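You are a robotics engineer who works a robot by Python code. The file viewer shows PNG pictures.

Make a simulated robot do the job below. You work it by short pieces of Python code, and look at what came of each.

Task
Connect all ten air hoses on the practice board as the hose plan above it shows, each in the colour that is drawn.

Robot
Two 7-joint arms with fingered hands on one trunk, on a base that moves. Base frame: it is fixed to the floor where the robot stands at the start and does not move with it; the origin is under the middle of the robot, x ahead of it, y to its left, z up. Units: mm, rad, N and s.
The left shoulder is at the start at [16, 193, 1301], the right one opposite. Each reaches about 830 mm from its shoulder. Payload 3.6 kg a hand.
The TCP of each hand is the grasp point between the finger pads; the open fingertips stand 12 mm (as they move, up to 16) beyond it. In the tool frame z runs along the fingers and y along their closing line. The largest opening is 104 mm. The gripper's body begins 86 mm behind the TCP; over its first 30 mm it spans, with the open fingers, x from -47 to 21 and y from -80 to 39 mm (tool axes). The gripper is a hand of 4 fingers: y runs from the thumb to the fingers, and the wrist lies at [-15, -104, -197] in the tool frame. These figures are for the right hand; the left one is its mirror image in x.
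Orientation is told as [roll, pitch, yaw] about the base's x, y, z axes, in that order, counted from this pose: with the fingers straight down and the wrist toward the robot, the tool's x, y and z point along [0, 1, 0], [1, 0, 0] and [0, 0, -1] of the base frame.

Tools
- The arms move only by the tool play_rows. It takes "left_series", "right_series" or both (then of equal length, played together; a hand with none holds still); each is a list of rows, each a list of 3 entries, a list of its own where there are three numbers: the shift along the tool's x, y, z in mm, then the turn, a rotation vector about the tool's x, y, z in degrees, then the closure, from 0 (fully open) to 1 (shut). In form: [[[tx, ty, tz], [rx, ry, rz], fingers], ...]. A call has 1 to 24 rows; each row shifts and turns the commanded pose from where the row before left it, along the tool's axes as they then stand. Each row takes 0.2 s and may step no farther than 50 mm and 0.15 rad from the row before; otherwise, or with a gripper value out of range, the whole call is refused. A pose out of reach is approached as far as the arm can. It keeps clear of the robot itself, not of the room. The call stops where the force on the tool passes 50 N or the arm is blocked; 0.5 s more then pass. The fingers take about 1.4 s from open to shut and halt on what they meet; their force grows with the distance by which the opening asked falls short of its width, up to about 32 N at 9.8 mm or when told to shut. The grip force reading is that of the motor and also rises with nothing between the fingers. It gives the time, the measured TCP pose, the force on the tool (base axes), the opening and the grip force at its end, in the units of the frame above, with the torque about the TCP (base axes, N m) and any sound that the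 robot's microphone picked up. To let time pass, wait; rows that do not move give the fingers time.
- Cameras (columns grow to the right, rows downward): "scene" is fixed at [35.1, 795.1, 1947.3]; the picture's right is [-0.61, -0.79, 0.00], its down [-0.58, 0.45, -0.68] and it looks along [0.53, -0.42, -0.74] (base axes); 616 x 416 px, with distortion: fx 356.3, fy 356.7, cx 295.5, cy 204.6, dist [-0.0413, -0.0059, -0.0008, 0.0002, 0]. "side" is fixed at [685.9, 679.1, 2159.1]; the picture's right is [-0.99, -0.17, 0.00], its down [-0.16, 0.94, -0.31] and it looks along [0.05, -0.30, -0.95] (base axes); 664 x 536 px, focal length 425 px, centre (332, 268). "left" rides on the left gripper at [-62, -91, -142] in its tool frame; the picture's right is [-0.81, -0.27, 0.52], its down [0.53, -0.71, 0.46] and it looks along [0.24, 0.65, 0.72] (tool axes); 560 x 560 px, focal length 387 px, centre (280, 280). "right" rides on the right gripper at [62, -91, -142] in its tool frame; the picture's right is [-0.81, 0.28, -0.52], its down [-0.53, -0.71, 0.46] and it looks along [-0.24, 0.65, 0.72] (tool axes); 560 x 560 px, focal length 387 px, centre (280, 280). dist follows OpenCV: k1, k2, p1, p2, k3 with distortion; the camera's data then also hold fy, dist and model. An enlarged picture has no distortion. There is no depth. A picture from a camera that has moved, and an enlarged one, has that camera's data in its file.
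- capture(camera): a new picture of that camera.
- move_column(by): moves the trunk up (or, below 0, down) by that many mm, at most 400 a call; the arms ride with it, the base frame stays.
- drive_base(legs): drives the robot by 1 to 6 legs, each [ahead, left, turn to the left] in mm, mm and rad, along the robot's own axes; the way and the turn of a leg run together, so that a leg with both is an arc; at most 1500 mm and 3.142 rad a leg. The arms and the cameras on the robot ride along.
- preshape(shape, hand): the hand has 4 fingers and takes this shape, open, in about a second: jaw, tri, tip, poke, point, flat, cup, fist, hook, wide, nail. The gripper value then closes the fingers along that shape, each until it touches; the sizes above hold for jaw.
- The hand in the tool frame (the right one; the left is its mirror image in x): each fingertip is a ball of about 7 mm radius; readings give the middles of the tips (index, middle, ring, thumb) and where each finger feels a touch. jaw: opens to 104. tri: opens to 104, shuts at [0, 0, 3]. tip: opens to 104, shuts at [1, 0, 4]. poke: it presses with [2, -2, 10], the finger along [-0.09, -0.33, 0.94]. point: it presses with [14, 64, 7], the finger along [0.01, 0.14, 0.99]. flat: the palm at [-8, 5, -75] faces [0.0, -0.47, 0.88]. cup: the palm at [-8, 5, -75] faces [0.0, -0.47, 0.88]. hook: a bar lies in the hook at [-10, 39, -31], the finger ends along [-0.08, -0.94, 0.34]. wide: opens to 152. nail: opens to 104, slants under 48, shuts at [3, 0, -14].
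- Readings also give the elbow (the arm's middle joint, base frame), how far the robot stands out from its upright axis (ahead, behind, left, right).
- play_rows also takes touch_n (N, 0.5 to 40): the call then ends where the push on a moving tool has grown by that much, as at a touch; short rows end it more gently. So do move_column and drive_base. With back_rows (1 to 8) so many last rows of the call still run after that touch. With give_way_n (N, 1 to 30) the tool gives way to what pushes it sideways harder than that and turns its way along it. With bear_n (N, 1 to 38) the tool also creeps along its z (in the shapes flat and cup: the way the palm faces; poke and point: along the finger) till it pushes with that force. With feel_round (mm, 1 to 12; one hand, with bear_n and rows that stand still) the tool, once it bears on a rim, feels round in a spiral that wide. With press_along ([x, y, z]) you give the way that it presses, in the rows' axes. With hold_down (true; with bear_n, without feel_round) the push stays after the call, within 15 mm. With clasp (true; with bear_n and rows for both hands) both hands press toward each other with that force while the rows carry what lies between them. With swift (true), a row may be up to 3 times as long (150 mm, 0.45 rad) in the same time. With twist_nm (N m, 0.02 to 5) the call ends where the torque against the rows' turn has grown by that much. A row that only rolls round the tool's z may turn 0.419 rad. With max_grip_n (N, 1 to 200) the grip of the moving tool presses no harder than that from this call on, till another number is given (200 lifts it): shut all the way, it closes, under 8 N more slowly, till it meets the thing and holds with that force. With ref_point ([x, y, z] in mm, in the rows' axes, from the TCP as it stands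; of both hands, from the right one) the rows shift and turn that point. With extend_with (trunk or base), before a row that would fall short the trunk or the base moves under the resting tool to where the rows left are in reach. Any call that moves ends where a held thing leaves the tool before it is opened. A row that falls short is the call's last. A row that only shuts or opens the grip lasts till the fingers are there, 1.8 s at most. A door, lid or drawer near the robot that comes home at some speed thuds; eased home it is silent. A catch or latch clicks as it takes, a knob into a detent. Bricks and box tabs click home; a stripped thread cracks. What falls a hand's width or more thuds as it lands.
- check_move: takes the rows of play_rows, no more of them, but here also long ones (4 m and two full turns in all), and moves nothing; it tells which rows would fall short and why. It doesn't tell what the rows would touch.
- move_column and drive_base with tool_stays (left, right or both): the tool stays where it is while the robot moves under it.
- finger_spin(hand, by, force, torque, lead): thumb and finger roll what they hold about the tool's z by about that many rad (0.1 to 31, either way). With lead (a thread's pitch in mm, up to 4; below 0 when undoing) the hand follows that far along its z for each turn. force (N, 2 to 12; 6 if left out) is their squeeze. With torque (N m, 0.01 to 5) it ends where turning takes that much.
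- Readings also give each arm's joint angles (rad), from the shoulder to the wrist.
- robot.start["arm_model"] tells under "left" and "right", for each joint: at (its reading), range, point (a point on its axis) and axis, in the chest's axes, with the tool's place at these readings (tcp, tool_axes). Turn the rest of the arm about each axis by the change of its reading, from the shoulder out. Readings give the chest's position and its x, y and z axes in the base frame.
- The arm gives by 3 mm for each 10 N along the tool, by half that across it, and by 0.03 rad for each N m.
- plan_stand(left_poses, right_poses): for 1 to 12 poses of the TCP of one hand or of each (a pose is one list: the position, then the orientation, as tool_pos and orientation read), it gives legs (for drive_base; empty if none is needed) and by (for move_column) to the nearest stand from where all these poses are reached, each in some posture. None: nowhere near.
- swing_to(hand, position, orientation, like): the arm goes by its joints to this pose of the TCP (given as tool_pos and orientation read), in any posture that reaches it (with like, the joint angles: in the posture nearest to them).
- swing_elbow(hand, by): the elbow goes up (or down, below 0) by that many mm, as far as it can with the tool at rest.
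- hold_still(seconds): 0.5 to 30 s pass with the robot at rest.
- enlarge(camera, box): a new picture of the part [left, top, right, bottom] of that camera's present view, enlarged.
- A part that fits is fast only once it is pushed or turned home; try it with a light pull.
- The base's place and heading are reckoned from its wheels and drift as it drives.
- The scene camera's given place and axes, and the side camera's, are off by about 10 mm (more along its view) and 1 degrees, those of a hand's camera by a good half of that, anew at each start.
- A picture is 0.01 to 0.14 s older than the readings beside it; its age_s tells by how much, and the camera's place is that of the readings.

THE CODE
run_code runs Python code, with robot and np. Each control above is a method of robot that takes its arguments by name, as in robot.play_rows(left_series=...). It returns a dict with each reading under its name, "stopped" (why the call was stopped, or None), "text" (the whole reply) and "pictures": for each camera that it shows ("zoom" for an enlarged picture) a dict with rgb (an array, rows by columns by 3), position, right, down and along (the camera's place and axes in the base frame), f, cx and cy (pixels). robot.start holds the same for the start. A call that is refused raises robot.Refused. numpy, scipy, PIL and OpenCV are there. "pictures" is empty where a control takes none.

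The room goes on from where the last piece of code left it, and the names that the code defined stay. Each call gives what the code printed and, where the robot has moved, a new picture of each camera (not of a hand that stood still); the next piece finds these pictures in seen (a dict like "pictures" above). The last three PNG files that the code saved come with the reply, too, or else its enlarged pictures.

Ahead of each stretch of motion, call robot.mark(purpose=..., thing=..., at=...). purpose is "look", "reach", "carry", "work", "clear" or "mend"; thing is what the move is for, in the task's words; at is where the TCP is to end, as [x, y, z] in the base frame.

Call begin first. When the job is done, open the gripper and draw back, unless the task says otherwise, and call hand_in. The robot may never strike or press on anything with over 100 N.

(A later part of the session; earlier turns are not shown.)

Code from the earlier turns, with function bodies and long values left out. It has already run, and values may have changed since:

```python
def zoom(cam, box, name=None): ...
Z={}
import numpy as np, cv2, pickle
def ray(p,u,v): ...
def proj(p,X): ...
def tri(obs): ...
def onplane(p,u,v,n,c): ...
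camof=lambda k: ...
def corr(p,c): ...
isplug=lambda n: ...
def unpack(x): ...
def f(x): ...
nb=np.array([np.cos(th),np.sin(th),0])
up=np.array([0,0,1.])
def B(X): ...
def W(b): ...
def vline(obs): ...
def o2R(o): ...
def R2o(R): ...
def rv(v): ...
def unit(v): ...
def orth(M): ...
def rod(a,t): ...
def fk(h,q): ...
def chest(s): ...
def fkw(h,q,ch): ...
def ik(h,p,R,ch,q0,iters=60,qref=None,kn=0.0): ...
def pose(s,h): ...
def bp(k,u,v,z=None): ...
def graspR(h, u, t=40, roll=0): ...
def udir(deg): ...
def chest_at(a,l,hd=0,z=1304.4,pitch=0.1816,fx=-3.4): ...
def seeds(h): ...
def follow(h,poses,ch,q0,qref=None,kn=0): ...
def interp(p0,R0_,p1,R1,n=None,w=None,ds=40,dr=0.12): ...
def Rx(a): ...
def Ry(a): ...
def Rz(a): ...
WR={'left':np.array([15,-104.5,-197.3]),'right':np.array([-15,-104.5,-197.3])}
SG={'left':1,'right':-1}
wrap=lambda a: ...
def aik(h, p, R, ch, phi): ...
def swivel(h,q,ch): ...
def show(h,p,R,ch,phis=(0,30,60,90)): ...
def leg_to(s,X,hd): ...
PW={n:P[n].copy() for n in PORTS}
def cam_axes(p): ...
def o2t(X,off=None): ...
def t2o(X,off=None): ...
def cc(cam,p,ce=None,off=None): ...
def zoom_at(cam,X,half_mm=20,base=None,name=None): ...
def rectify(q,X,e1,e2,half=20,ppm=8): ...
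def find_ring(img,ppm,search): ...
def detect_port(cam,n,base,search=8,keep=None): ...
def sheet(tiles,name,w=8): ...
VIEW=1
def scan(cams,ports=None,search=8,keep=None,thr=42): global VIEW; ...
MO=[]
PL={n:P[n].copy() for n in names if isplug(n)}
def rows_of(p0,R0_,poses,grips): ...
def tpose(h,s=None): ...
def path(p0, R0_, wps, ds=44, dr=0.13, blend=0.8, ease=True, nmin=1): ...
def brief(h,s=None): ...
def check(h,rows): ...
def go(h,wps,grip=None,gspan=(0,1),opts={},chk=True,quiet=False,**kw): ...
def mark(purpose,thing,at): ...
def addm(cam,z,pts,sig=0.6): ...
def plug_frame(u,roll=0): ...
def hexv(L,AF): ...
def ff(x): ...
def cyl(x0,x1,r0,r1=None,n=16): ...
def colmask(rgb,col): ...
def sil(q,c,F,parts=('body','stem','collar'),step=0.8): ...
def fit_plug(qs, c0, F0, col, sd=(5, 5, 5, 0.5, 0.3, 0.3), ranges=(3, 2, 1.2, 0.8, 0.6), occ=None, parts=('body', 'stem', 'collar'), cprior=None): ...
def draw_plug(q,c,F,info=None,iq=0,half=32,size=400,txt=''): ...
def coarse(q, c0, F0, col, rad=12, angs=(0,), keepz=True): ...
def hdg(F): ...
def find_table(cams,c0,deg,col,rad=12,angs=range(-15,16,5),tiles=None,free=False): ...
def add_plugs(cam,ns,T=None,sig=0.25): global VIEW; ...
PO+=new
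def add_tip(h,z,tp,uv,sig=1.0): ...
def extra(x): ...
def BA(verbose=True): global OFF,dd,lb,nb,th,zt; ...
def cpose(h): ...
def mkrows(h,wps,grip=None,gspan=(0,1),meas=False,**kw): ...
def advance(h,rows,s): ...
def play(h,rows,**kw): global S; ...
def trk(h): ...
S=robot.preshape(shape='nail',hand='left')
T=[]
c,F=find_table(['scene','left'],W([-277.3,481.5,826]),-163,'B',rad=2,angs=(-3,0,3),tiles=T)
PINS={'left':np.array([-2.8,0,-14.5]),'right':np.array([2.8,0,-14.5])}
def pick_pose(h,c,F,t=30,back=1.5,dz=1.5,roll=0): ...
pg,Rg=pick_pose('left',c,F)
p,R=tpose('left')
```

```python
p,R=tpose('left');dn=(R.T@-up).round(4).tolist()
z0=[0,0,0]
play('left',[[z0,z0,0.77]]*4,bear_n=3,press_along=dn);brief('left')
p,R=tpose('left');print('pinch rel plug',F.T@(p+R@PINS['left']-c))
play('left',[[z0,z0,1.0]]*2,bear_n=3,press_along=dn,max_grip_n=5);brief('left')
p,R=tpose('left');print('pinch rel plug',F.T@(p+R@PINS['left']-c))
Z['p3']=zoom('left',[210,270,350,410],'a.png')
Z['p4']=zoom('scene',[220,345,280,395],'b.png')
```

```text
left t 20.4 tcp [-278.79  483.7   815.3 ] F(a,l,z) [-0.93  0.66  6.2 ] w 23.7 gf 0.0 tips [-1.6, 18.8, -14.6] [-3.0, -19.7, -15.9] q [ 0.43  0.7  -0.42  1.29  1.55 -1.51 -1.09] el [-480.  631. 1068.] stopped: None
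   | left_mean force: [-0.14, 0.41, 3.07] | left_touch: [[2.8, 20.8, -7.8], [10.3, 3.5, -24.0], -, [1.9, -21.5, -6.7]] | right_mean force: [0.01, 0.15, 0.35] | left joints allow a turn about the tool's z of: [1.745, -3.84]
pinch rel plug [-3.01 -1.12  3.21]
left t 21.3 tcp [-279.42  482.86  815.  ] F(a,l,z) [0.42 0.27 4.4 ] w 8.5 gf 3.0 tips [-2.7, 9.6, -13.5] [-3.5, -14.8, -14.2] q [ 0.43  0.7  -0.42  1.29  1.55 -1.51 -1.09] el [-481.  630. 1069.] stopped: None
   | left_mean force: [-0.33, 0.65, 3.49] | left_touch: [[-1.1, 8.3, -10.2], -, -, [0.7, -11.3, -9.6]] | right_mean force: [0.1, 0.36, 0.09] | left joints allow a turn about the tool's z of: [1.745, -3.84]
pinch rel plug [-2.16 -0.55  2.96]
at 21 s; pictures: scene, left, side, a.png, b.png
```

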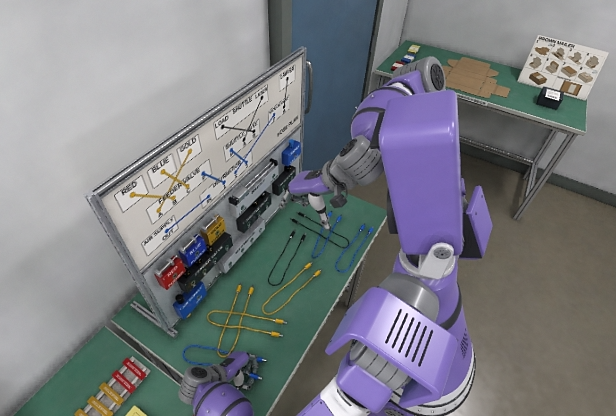

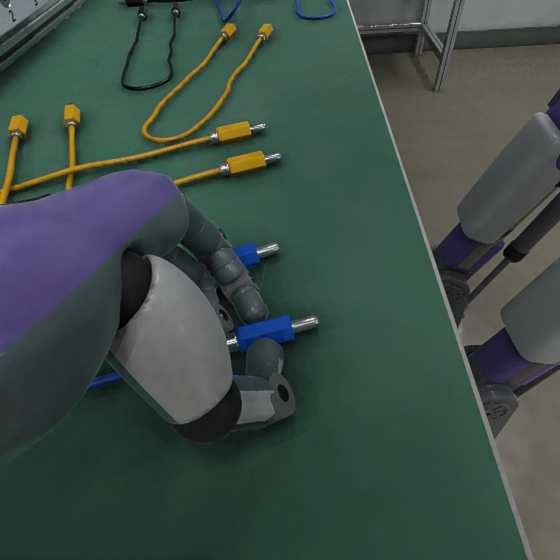

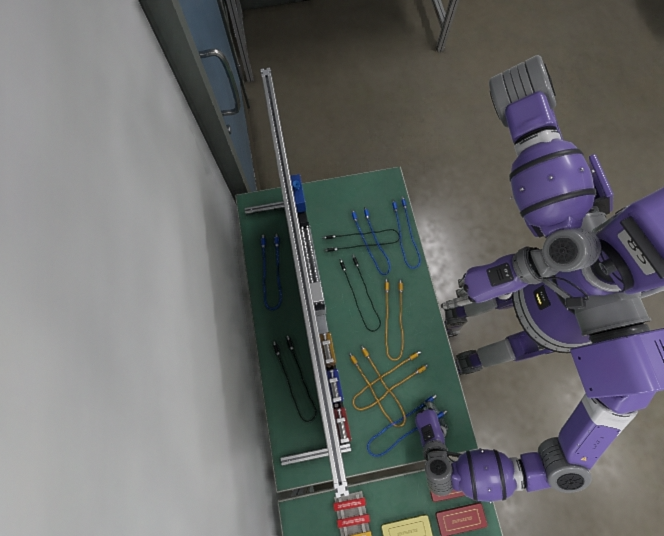

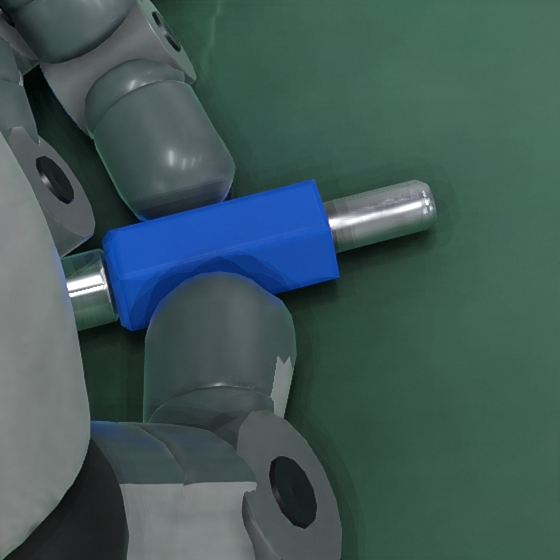

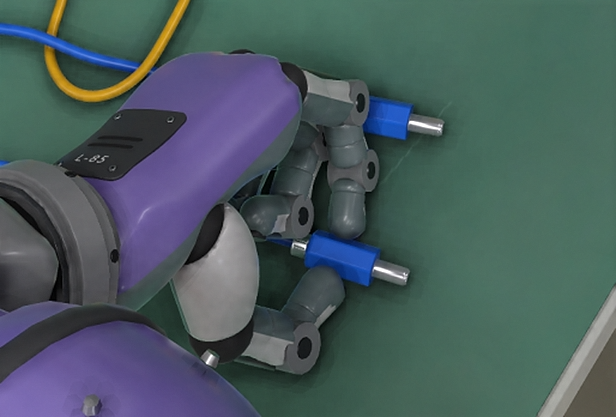

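```python
def in_hand(h,col,cams=None,guess=None,tiles=None,rad=4,sdv=(3,3,3,0.4,0.2,0.2)):
    p,R=tpose(h);cams=cams or [h]
    if guess is None:
        tp=np.array(S[h+'_fingertips']);m=(tp[0]+tp[3])/2;sg=-SG[h];u=np.array([sg*np.cos(np.radians(TILT)),0,np.sin(np.radians(TILT))]);dn=np.array([-sg*u[2],0,abs(u[0])])
        guess=(m+2*u+1.5*dn,np.stack([u,np.cross(-dn,u),-dn],1))
    c0=p+R@guess[0];F0=R@guess[1]
    qs=[cc(cam,zoom_at(cam,c0+F0[:,0]*4,30)) for cam in cams];best=None
    c1,_,sc=coarse(qs[0],c0,F0,col,rad,keepz=False) if rad else (c0,0,0)
    for ro in(0,0.35,-0.35):
        c,F,info=fit_plug(qs,c1,F0@Rx(ro),col,sd=sdv,ranges=(2.5,1.5,1,0.7,0.6))
        if best is None or info['inl']>best[2]['inl']:best=(c,F,info)
    c,F,info=best;g=(R.T@(c-p),R.T@F)
    print('in hand: c',g[0],'u',g[1][:,0],'tilt %.1f yaw %.1f'%(np.degrees(np.arctan2(g[1][2,0],abs(g[1][0,0]))),np.degrees(np.arcsin(g[1][1,0]))),'world',B(c),'hdg %.1f pitch %.1f'%(hdg(F),np.degrees(np.arcsin(F[2,0]))),'inl %d/%d'%(info['inl'],info['n']))
    if tiles is not None:tiles+=[draw_plug(q,c,F,txt=cam) for q,cam in zip(qs,cams)]
    return g
TILT=30
T=[];g=in_hand('left','B',['left','scene'],tiles=T)
mark('carry','blue air hose plug',PW['OUT']-nb*10)
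p,R=cpose('left')
go('left',[(p+up*24,R)],ds=8,ease=False)
g=in_hand('left','B',['left','scene'],guess=g,tiles=T);sheet(T,'a.png',4)
```

```text
in hand: c [ -4.09  -3.08 -11.68] u [-0.86 -0.02  0.5 ] tilt 30.3 yaw -1.3 world [-278.23  486.44  827.19] hdg -163.9 pitch -0.7 inl 172/258
left t 22.3 tcp [-279.08  483.48  838.7 ] F(a,l,z) [ 0.56 -0.21  0.5 ] w 6.6 gf 3.3 tips [-4.6, 8.2, -14.0] [-2.9, -12.6, -15.2] q [ 0.42  0.74 -0.4   1.38  1.57 -1.53 -1.02] el [-484.  639. 1078.] stopped: None
   | left_touch: [[-1.9, 3.8, -9.9], -, -, [-3.1, -8.9, -10.8]] | left joints allow a turn about the tool's z of: [1.92, -3.84]
   rows 3 err [ 0.1  0.7 -0.3] [ 0.03 -0.05 -0.11]
in hand: c [-3.07 -2.43 -9.29] u [-0.96 -0.01  0.28] tilt 16.4 yaw -0.8 world [-277.98  486.35  848.3 ] hdg -163.5 pitch 13.1 inl 138/248
at 22 s; pictures: scene, left, side, a.png
```

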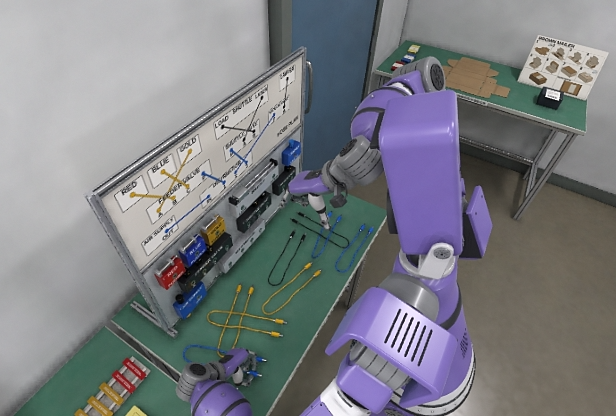

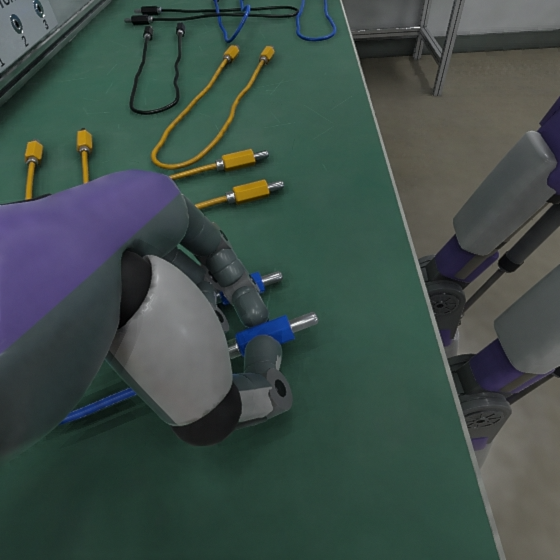

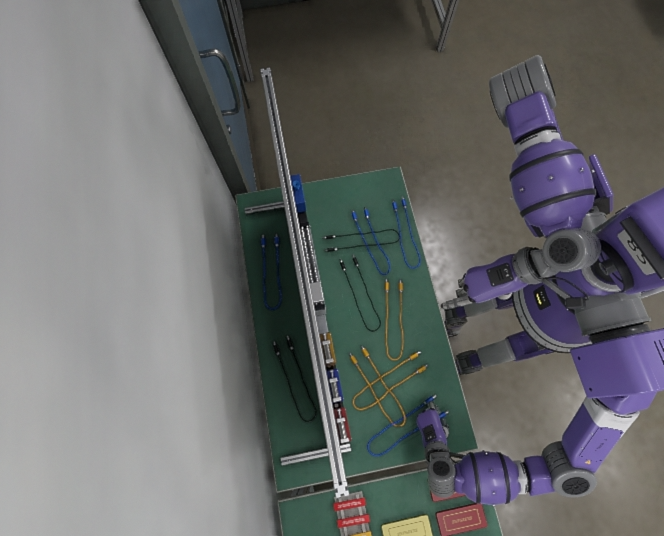

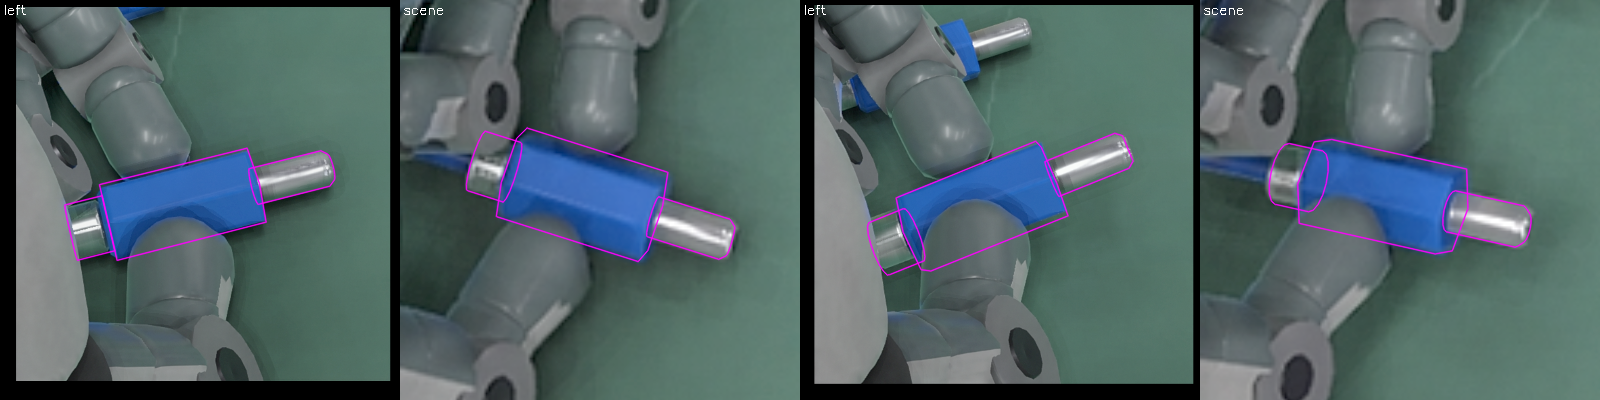

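```python
play('left',[[z0,z0,1.0]]*3,max_grip_n=12);brief('left')
T=[];g=in_hand('left','B',['left','scene'],guess=g,tiles=T);sheet(T,'a.png',4)
p,R=tpose('left');zoom_at('side',p+R@g[0],35,name='b.png')
```

```text
left t 23.1 tcp [-278.95  483.54  838.5 ] F(a,l,z) [ 0.69 -0.15 -0.5 ] w 5.7 gf 5.8 tips [-4.4, 8.9, -12.8] [-2.9, -12.6, -15.2] q [ 0.42  0.74 -0.4   1.38  1.57 -1.53 -1.02] el [-486.  639. 1074.] stopped: None
   | left_mean force: [0.17, 0.24, 0.02] | left_touch: [[-2.8, 3.0, -9.0], -, -, [-4.2, -8.0, -9.3]] | right_mean force: [0.12, 0.12, 0.2] | left joints allow a turn about the tool's z of: [1.92, -3.84]
in hand: c [-3.58 -2.46 -9.75] u [-0.95 -0.01  0.3 ] tilt 17.6 yaw -0.6 world [-278.08  486.37  848.76] hdg -163.3 pitch 11.9 inl 151/248
at 23 s; pictures: scene, side, a.png, b.png
```

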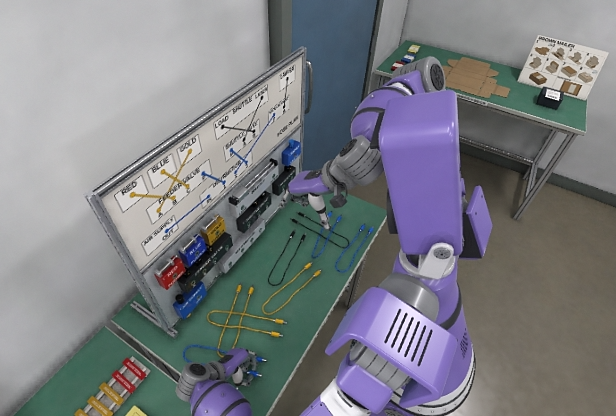

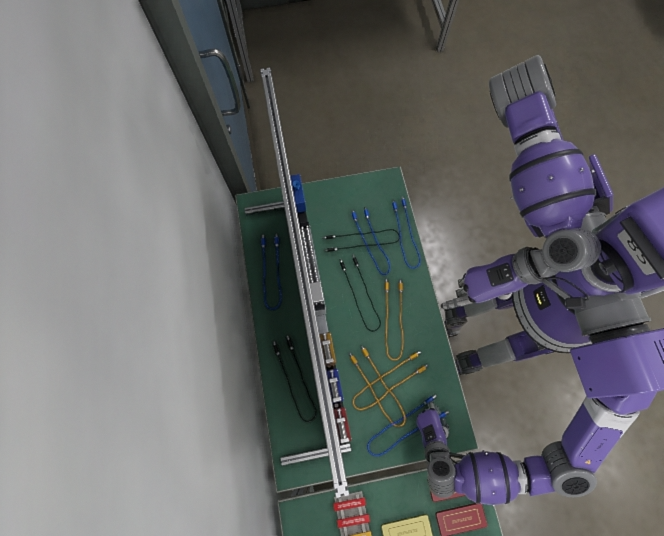

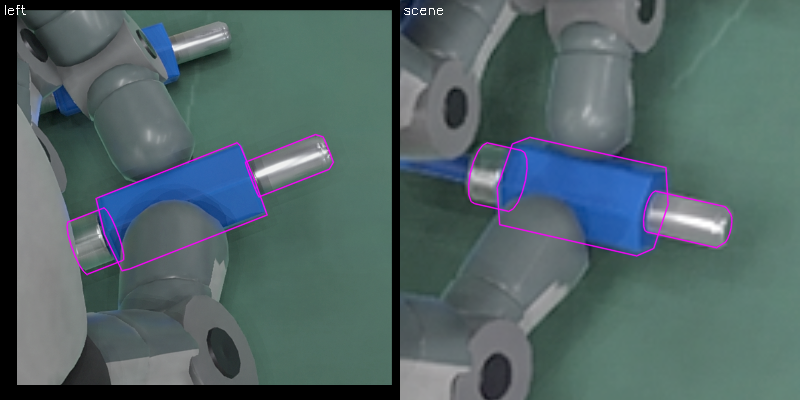

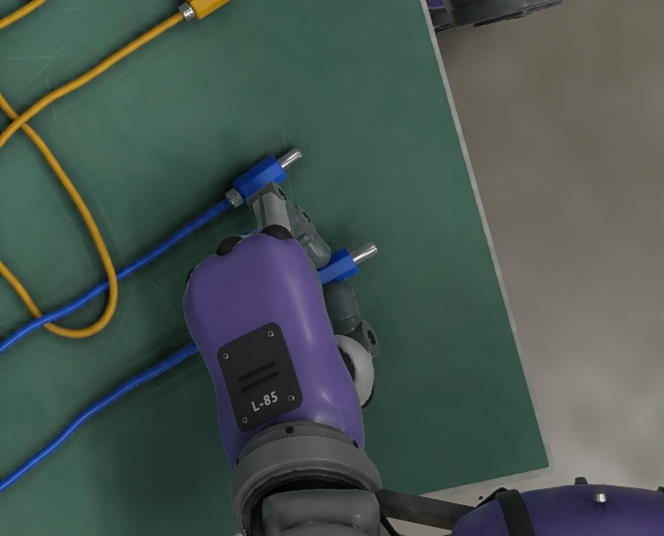

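```python
play('left',[[z0,z0,1.0]]*3,max_grip_n=30);brief('left')
T=[];g=in_hand('left','B',['left','scene'],guess=g,tiles=T);sheet(T,'a.png',4)
```

```text
left t 23.9 tcp [-278.99  483.45  838.4 ] F(a,l,z) [0.07 0.19 0.  ] w 4.2 gf 13.3 tips [-5.2, 7.8, -13.4] [-2.9, -12.6, -15.2] q [ 0.42  0.74 -0.4   1.38  1.57 -1.53 -1.02] el [-486.  639. 1074.] stopped: None
   | left_mean force: [-0.08, 0.13, -0.04] | left_touch: [[-6.0, 3.1, -8.0], -, -, [-7.3, -7.7, -8.8]] | right_mean force: [-0.11, 0.17, 0.03] | left joints allow a turn about the tool's z of: [1.92, -3.84]
in hand: c [-3.55 -2.23 -8.83] u [-0.99 -0.08  0.06] tilt 3.7 yaw -4.7 world [-278.46  485.94  847.84] hdg -167.9 pitch 25.7 inl 123/226
at 24 s; pictures: scene, side, a.png
```

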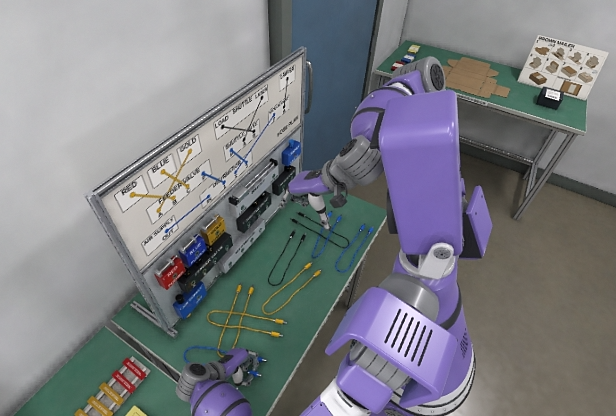

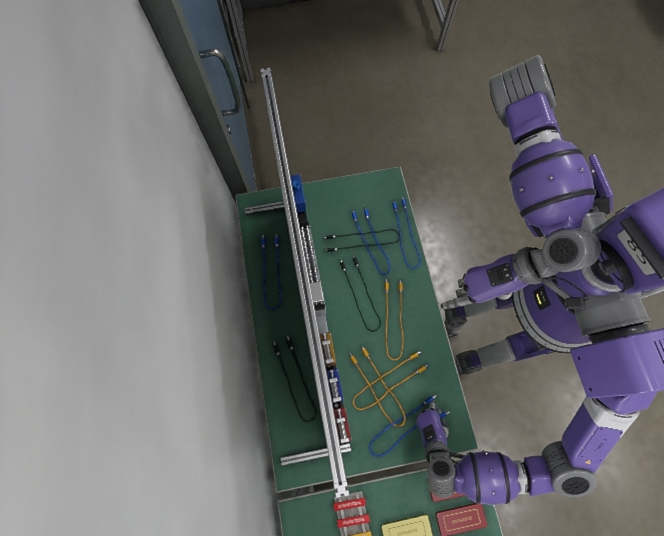

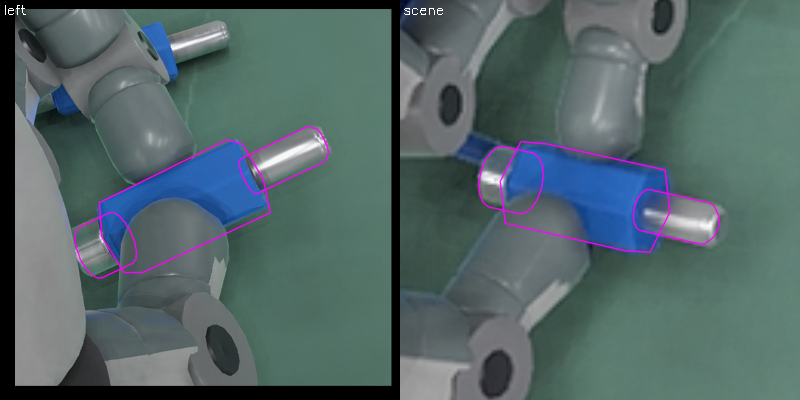

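```python
def hand_for(h,pin_pos,R,pin=None):
    pin=np.array([-3.5*SG[h],0,-9.]) if pin is None else pin
    return np.array(pin_pos)-R@pin,R
ch=chest(S)
for roll in(0,20,40):
    p1,R1=hand_for('left',PW['OUT']-nb*70,graspR('left',nb,20,roll));print(roll);show('left',t2o(p1),R1,ch,(0,20,40,60))
p,R=cpose('left')
w1=hand_for('left',W([-250,470,900]),graspR('left',udir(-145),25,0))
w2=hand_for('left',W([-170,430,915]),graspR('left',udir(-75),20,10))
w3=hand_for('left',PW['OUT']-nb*70,graspR('left',nb,20,25))
rows,seq=mkrows('left',[w1,w2,w3],ds=30,dr=0.12);print(len(rows),check('left',rows))
```

```text
0
   0 [ 0.57 -0.13 -0.31  1.41 -0.72 -1.68  1.88] m0.27 el [-425.  392. 1023.] wr [-153.  301. 1062.]
   0 [ 0.57 -0.13 -0.31  1.41  2.42  1.68 -1.26] m0.27 el [-425.  392. 1023.] wr [-153.  301. 1062.]
   20 [ 0.66  0.07 -0.58  1.41 -0.43 -1.81  2.08] m0.20 el [-401.  446. 1032.] wr [-153.  301. 1062.]
   20 [ 0.66  0.07 -0.58  1.41  2.71  1.81 -1.06] m0.15 el [-401.  446. 1032.] wr [-153.  301. 1062.]
   40 [ 0.81  0.23 -0.88  1.41 -0.1  -1.87  2.31] m0.14 el [-371.  491. 1058.] wr [-153.  301. 1062.]
   60 [ 1.    0.34 -1.21  1.41  0.23 -1.86  2.56] m0.15 el [-339.  520. 1098.] wr [-153.  301. 1062.]
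20
   0 [ 0.55 -0.07 -0.18  1.55 -0.36 -1.68  1.83] m0.33 el [-429.  415. 1018.] wr [-153.  366. 1088.]
   0 [ 0.55 -0.07 -0.18  1.55  2.78  1.68 -1.31] m0.08 el [-429.  415. 1018.] wr [-153.  366. 1088.]
   20 [ 0.62  0.16 -0.44  1.55 -0.09 -1.73  2.08] m0.27 el [-413.  478. 1028.] wr [-153.  366. 1088.]
   40 [ 0.75  0.35 -0.73  1.55  0.2  -1.72  2.34] m0.29 el [-388.  531. 1057.] wr [-153.  366. 1088.]
   60 [ 0.95  0.5  -1.07  1.55  0.46 -1.64  2.58] m0.37 el [-359.  569. 1102.] wr [-153.  366. 1088.]
   60 [ 0.95  0.5  -1.07  1.55 -2.68  1.64 -0.56] m0.18 el [-359.  569. 1102.] wr [-153.  366. 1088.]
40
   0 [ 0.53 -0.01 -0.02  1.59  0.02 -1.66  1.8 ] m0.35 el [-432.  438. 1015.] wr [-153.  435. 1090.]
   20 [ 0.57  0.23 -0.28  1.59  0.27 -1.62  2.06] m0.39 el [-426.  504. 1025.] wr [-153.  435. 1090.]
   40 [ 0.67  0.45 -0.57  1.59  0.51 -1.52  2.3 ] m0.49 el [-411.  562. 1055.] wr [-153.  435. 1090.]
   40 [ 0.67  0.45 -0.57  1.59 -2.63  1.52 -0.85] m0.23 el [-411.  562. 1055.] wr [-153.  435. 1090.]
   60 [ 0.86  0.62 -0.92  1.59  0.72 -1.37  2.51] m0.49 el [-387.  605. 1101.] wr [-153.  435. 1090.]
   60 [ 0.86  0.62 -0.92  1.59 -2.42  1.37 -0.63] m0.44 el [-387.  605. 1101.] wr [-153.  435. 1090.]
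26 (True, 'every row is in reach\nleft fingertips at the last pose, as now bent (base frame): [[597.0, 656.0, 893.0], [563.0, 651.0, 930.0], [547.0, 643.0, 931.0], [595.0, 636.0, 900.0]]')
at 24 s; pictures: scene, side
```

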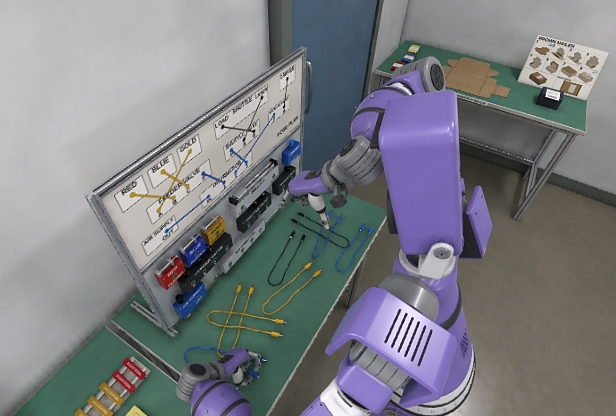

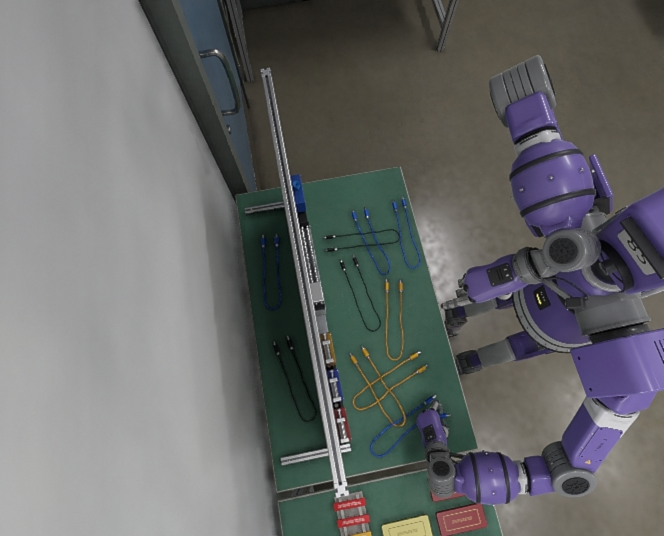

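```python
go('left',[w1,w2,w3],ds=36,dr=0.135);trk('left');print(S['stands out'],S['robot x, y, heading'])
p,R=pose(S,'left');x,y,hd=S['robot x, y, heading'];fw=np.array([np.cos(hd),np.sin(hd),0])
for nm,v in(('pinch',[-3.5,0,-9]),('cam',[-62,-91,-142]),('wrist',WR['left'])):print(nm,(p+R@np.array(v)-[x,y,0])@fw)
T=[];g=in_hand('left','B',['left','right'],guess=g,tiles=T);sheet(T,'a.png',4)
```

```text
left t 29.2 tcp [-71.15 394.22 883.9 ] F(a,l,z) [ 0.09 -0.03  0.  ] w 3.5 gf 13.2 tips [-3.7, 7.6, -12.3] [-5.5, -12.5, -13.3] q [ 0.61  0.17 -0.4   1.56  0.   -1.71  2.09] el [-417.  478. 1030.] stopped: None
   | left_touch: [[-2.8, 2.3, -9.3], -, -, [-3.2, -8.1, -7.8]] | left joints allow a turn about the tool's z of: [6.283, -1.92]
   rows 23 err [-0.4 -1.8  0.9] [ 0.09  0.31 -0.31]
   meas-cmd [-0.93 -1.55  0.89] [ 0.09  0.31 -0.31]
[531.0, 260.0, 301.0, 355.0] [164.5, 325.5, 0.357]
pinch 514.7701986850809
cam 524.883284383871
wrist 433.7390274528859
in hand: c [-7.97 -0.49 -7.56] u [-0.98  0.07  0.17] tilt 9.6 yaw 4.0 world [-66.18 397.88 893.  ] hdg 7.7 pitch 7.5 inl 73/245
at 29 s; pictures: scene, left, side, a.png
```

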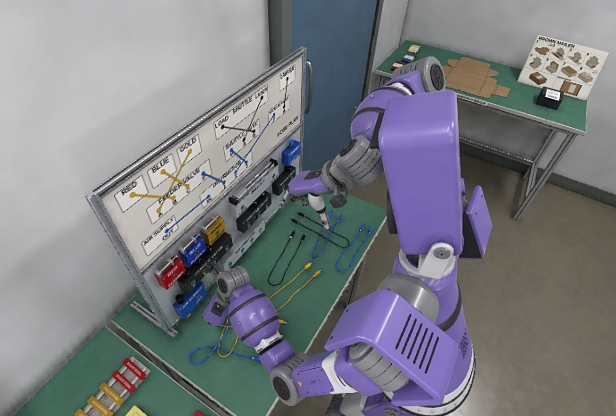

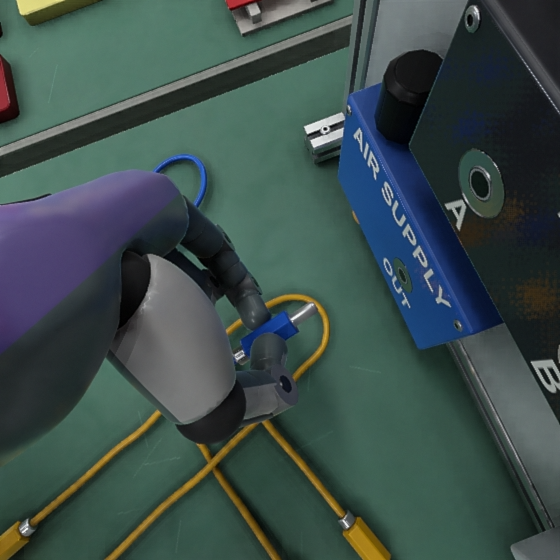

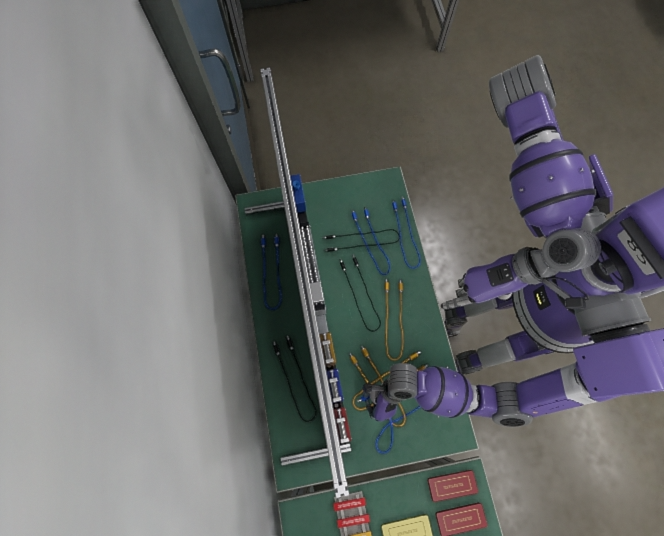

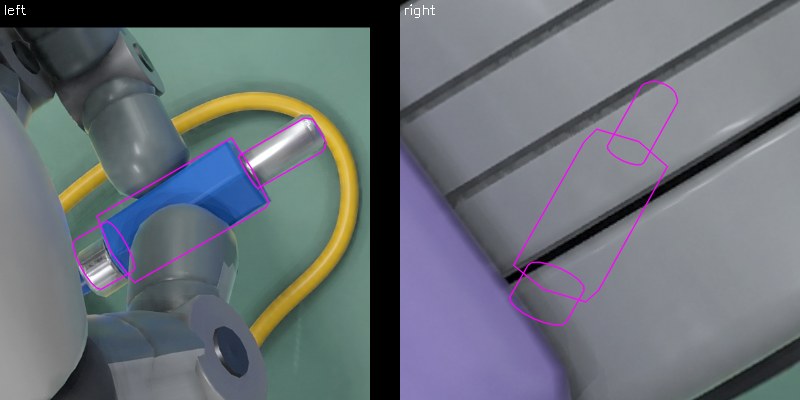

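```python
p,R=tpose('left');X=p+R@np.array([-15,-1,-8])
za=zoom_at('side',X,60,name='a.png');zb=zoom_at('scene',X,60,name='b.png')
T=[];new=scan(['left'],ports=['OUT','FV_A'],search=14,keep=T,thr=30)
for d in new:print(d['n'],d['sc'],d['sd'],B(d['X'])-B(PW[d['n']]))
zc=zoom('left',[215,215,435,435],'c.png')
```

```text
OUT 82.36768 0.04702981010443148 [0.   0.73 5.32]
FV_A 81.85304 0.05082063952381201 [0.   0.88 3.1 ]
at 29 s; pictures: a.png, b.png, c.png
```

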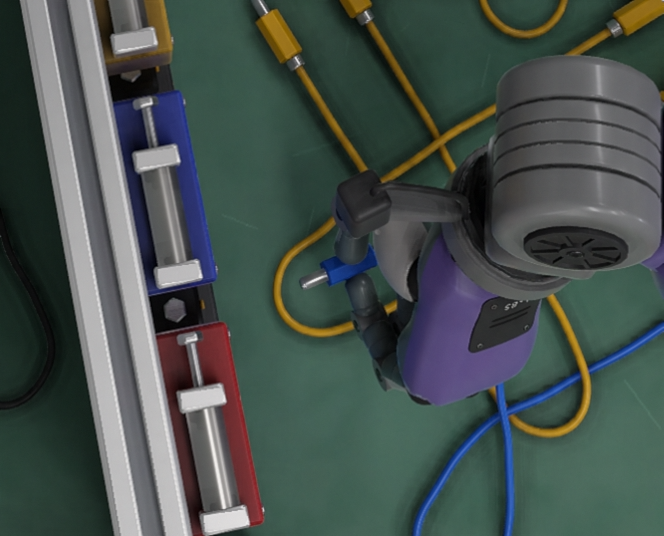

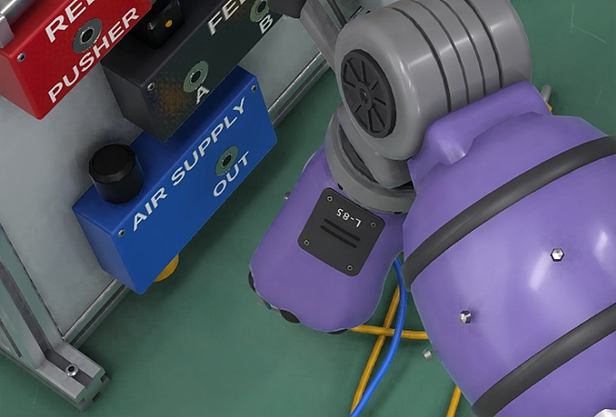

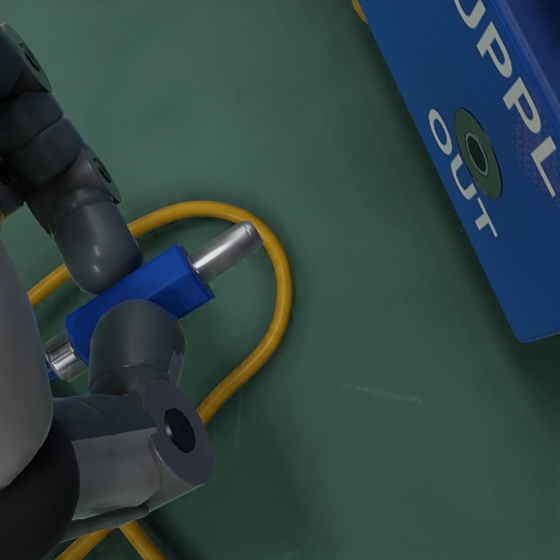

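```python
for d in new:d['sig']=0.12
PO+=new
add_plugs('left',['Y1b','Y2b'])
for d in MO[-2:]:
    if d['view']==VIEW:d['view']=new[0]['view']
vw,views=BA();print(vw[-3:],views[-3:]);print(vw[views.index(('left',new[0]['view']))])
def in_hand2(h,col,cams,guess,tiles=None,pri=(1.2,3,4),t0=2):
    p,R=tpose(h);tp=np.array(S[h+'_fingertips']);m=(tp[0]+tp[3])/2;sg=-SG[h]
    c0=p+R@guess[0];F0=R@guess[1]
    qs=[cc(cam,zoom_at(cam,c0+F0[:,0]*4,30)) for cam in cams];best=None
    def cp(c,F):
        ct=R.T@(c-p);u=R.T@F[:,0];k=ct+u*((m-ct)@u)
        return [(k[1]-m[1]+0.3)/pri[0],(k[2]-m[2]-5.2)/pri[0],np.degrees(np.arcsin(u[1]))/pri[1],(np.degrees(np.arctan2(u[2],sg*u[0]))-t0)/pri[2]]
    for ro in(0,0.35,-0.35):
        c,F,info=fit_plug(qs,c0,F0@Rx(ro),col,sd=(5,5,5,0.5,0.3,0.3),ranges=(3,2,1.3,0.8,0.6),cprior=lambda c,F:3*np.array(cp(c,F)))
        if best is None or info['inl']>best[2]['inl']:best=(c,F,info)
    c,F,info=best;g=(R.T@(c-p),R.T@F)
    print('in hand: c',g[0],'tip',g[0]+25*g[1][:,0],'tilt %.1f yaw %.1f'%(np.degrees(np.arctan2(g[1][2,0],abs(g[1][0,0]))),np.degrees(np.arcsin(g[1][1,0]))),'| tip world',B(c+25*F[:,0]),'hdg %.1f pitch %.1f'%(hdg(F),np.degrees(np.arcsin(F[2,0]))),'inl %d/%d'%(info['inl'],info['n']),'pri',np.array(cp(c,F)))
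    if tiles is not None:tiles+=[draw_plug(q,c,F,txt=cam) for q,cam in zip(qs,cams)]
    return g
def g_nom(h,t=2,fwd=0):
    tp=np.array(S[h+'_fingertips']);m=(tp[0]+tp[3])/2;sg=-SG[h];u=np.array([sg*np.cos(np.radians(t)),0,np.sin(np.radians(t))]);dn=np.array([-sg*u[2],0,abs(u[0])])
    return (m+fwd*u+5.2*dn,np.stack([u,np.cross(-dn,u),-dn],1))
T=[];g=in_hand2('left','B',['left'],g_nom('left',0,2),tiles=T)
g2=in_hand2('left','B',['left','side'],g,tiles=T)
sheet(T,'a.png',4);print(B(PW['OUT']))
```

```text
CE {'left': array([  4.53,   2.02, -10.64,  -0.3 ,  -0.3 ,   0.41]), 'right': array([-2.65, -2.77, 10.62,  0.26, -0.57,  0.11])} sd [0.42 0.45 0.48 0.06 0.08 0.11 0.79 0.65 0.69 0.09 0.08 0.11]
th,dd,zt 0.3489 851.1 826.0 D3 [ -0.    59.72 881.8 ] OFF [-0.75 -4.32 -8.51]
rms [0.05, 0.047, 0.089] max 0.20 view sd [0.32 0.38 0.32 0.42 0.46 0.41] extra [ 0.97  0.83 -1.24 -0.35 -1.43]
[[ 0.03  0.23 -0.44  0.12  0.44 -0.46]
 [ 0.2  -0.49 -0.02  0.3  -0.04  0.47]
 [-0.1   0.35  0.41 -0.08 -0.33  0.11]] [('right', -114), ('right', 3), ('right', 9)]
[-0.18 -0.48 -0.57  0.02  0.15 -0.05]
in hand: c [-7.63 -1.9  -8.07] tip [-32.61  -0.97  -7.78] tilt 0.7 yaw 2.1 | tip world [-43.56 399.85 900.94] hdg 9.9 pitch 16.3 inl 68/123 pri [ 0.61 -0.42  0.71 -0.33]
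in hand: c [-8.02 -2.18 -8.15] tip [-32.99  -1.14  -7.76] tilt 0.9 yaw 2.4 | tip world [-43.19 399.74 901.11] hdg 10.1 pitch 16.0 inl 108/242 pri [ 0.35 -0.51  0.8  -0.27]
[ -0.   399.72 891.8 ]
at 29 s; pictures: a.png
```

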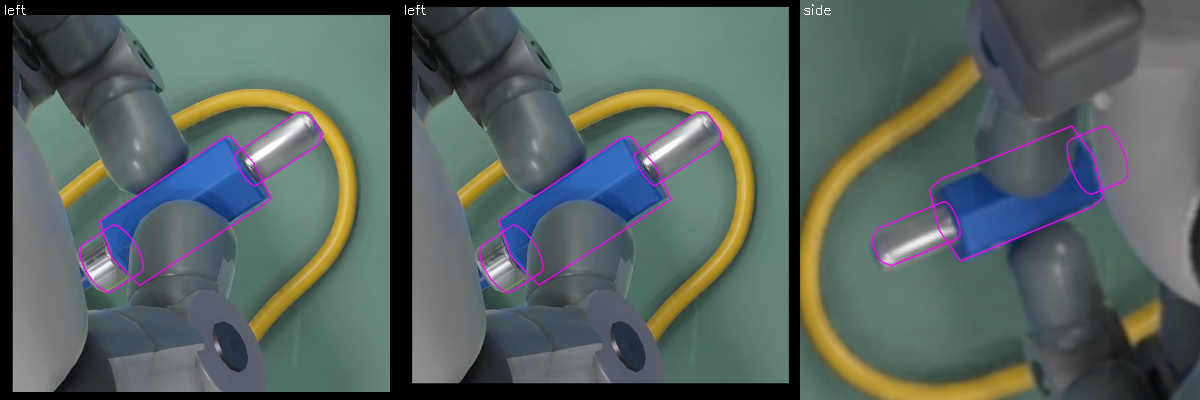

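```python
print('housing front',B(onplane(cc('side',za),335,205,up,1065)),B(onplane(cc('side',za),345,232,up,1065)))
def align(a,b):
    a,b=unit(a),unit(b);w=np.cross(a,b);s=np.linalg.norm(w)
    return np.eye(3) if s<1e-9 else rv(w/s*np.arctan2(s,a@b))
def ins_pose(h,g,tip,beta,roll):
    Rn=graspR(h,nb,beta,roll);ud=Rn@np.array([-SG[h],0,0.]);R=align(Rn@g[1][:,0],ud)@Rn
    return np.array(tip)-R@(g[0]+25*g[1][:,0]),R
def tip_now(h,g):
    p,R=tpose(h);return p+R@(g[0]+25*g[1][:,0])
w=ins_pose('left',g,PW['OUT']-nb*7,15,25)
go('left',[w],ds=20,meas=True);trk('left');print(S['stands out'])
p,R=pose(S,'left')
for nm,v in(('pinch',[-3.5,0,-9]),('cam',[-62,-91,-142]),('wrist',WR['left'])):print(nm,(p+R@np.array(v)-[x,y,0])@fw)
T=[];g=in_hand2('left','B',['left'],g,tiles=T)
new=scan(['left'],ports=['OUT'],search=14,keep=[],thr=30)
for d in new:print(d['n'],d['sc'],d['sd'],B(d['X'])-B(PW[d['n']]))
zc=zoom('left',[260,260,380,380],'b.png');sheet(T,'a.png')
za=zoom_at('side',PW['OUT']-nb*20,60,name='c.png')
```

```text
housing front [ -53.73  373.75 1065.  ] [ -55.47  384.93 1065.  ]
left t 30.4 tcp [-33.91 397.13 875.5 ] F(a,l,z) [0.1  0.28 0.1 ] w 2.7 gf 13.5 tips [-6.8, 6.7, -13.3] [-4.7, -13.2, -14.4] q [ 0.78  0.23 -0.53  1.32  0.17 -1.62  2.09] el [-371.  492. 1059.] stopped: None
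   | left_touch: [[-7.2, 2.0, -9.4], -, -, [-7.1, -8.5, -9.3]] | left joints allow a turn about the tool's z of: [3.316, -1.222]
   rows 4 err [ 1.4  3.  -0.6] [-0.34 -0.22  0.13]
   meas-cmd [1.37 0.59 0.11] [-0.25  0.09 -0.19]
[576.0, 260.0, 321.0, 355.0]
pinch 553.1664875913607
cam 570.0562719525786
wrist 480.48579489957257
in hand: c [-5.91 -3.29 -8.75] tip [-30.89  -3.56  -7.65] tilt 2.5 yaw -0.6 | tip world [ -6.41 399.65 891.72] hdg 3.3 pitch 13.1 inl 63/122 pri [ 0.22 -0.1  -0.2   0.13]
at 30 s; pictures: scene, left, side, b.png, a.png, c.png
```

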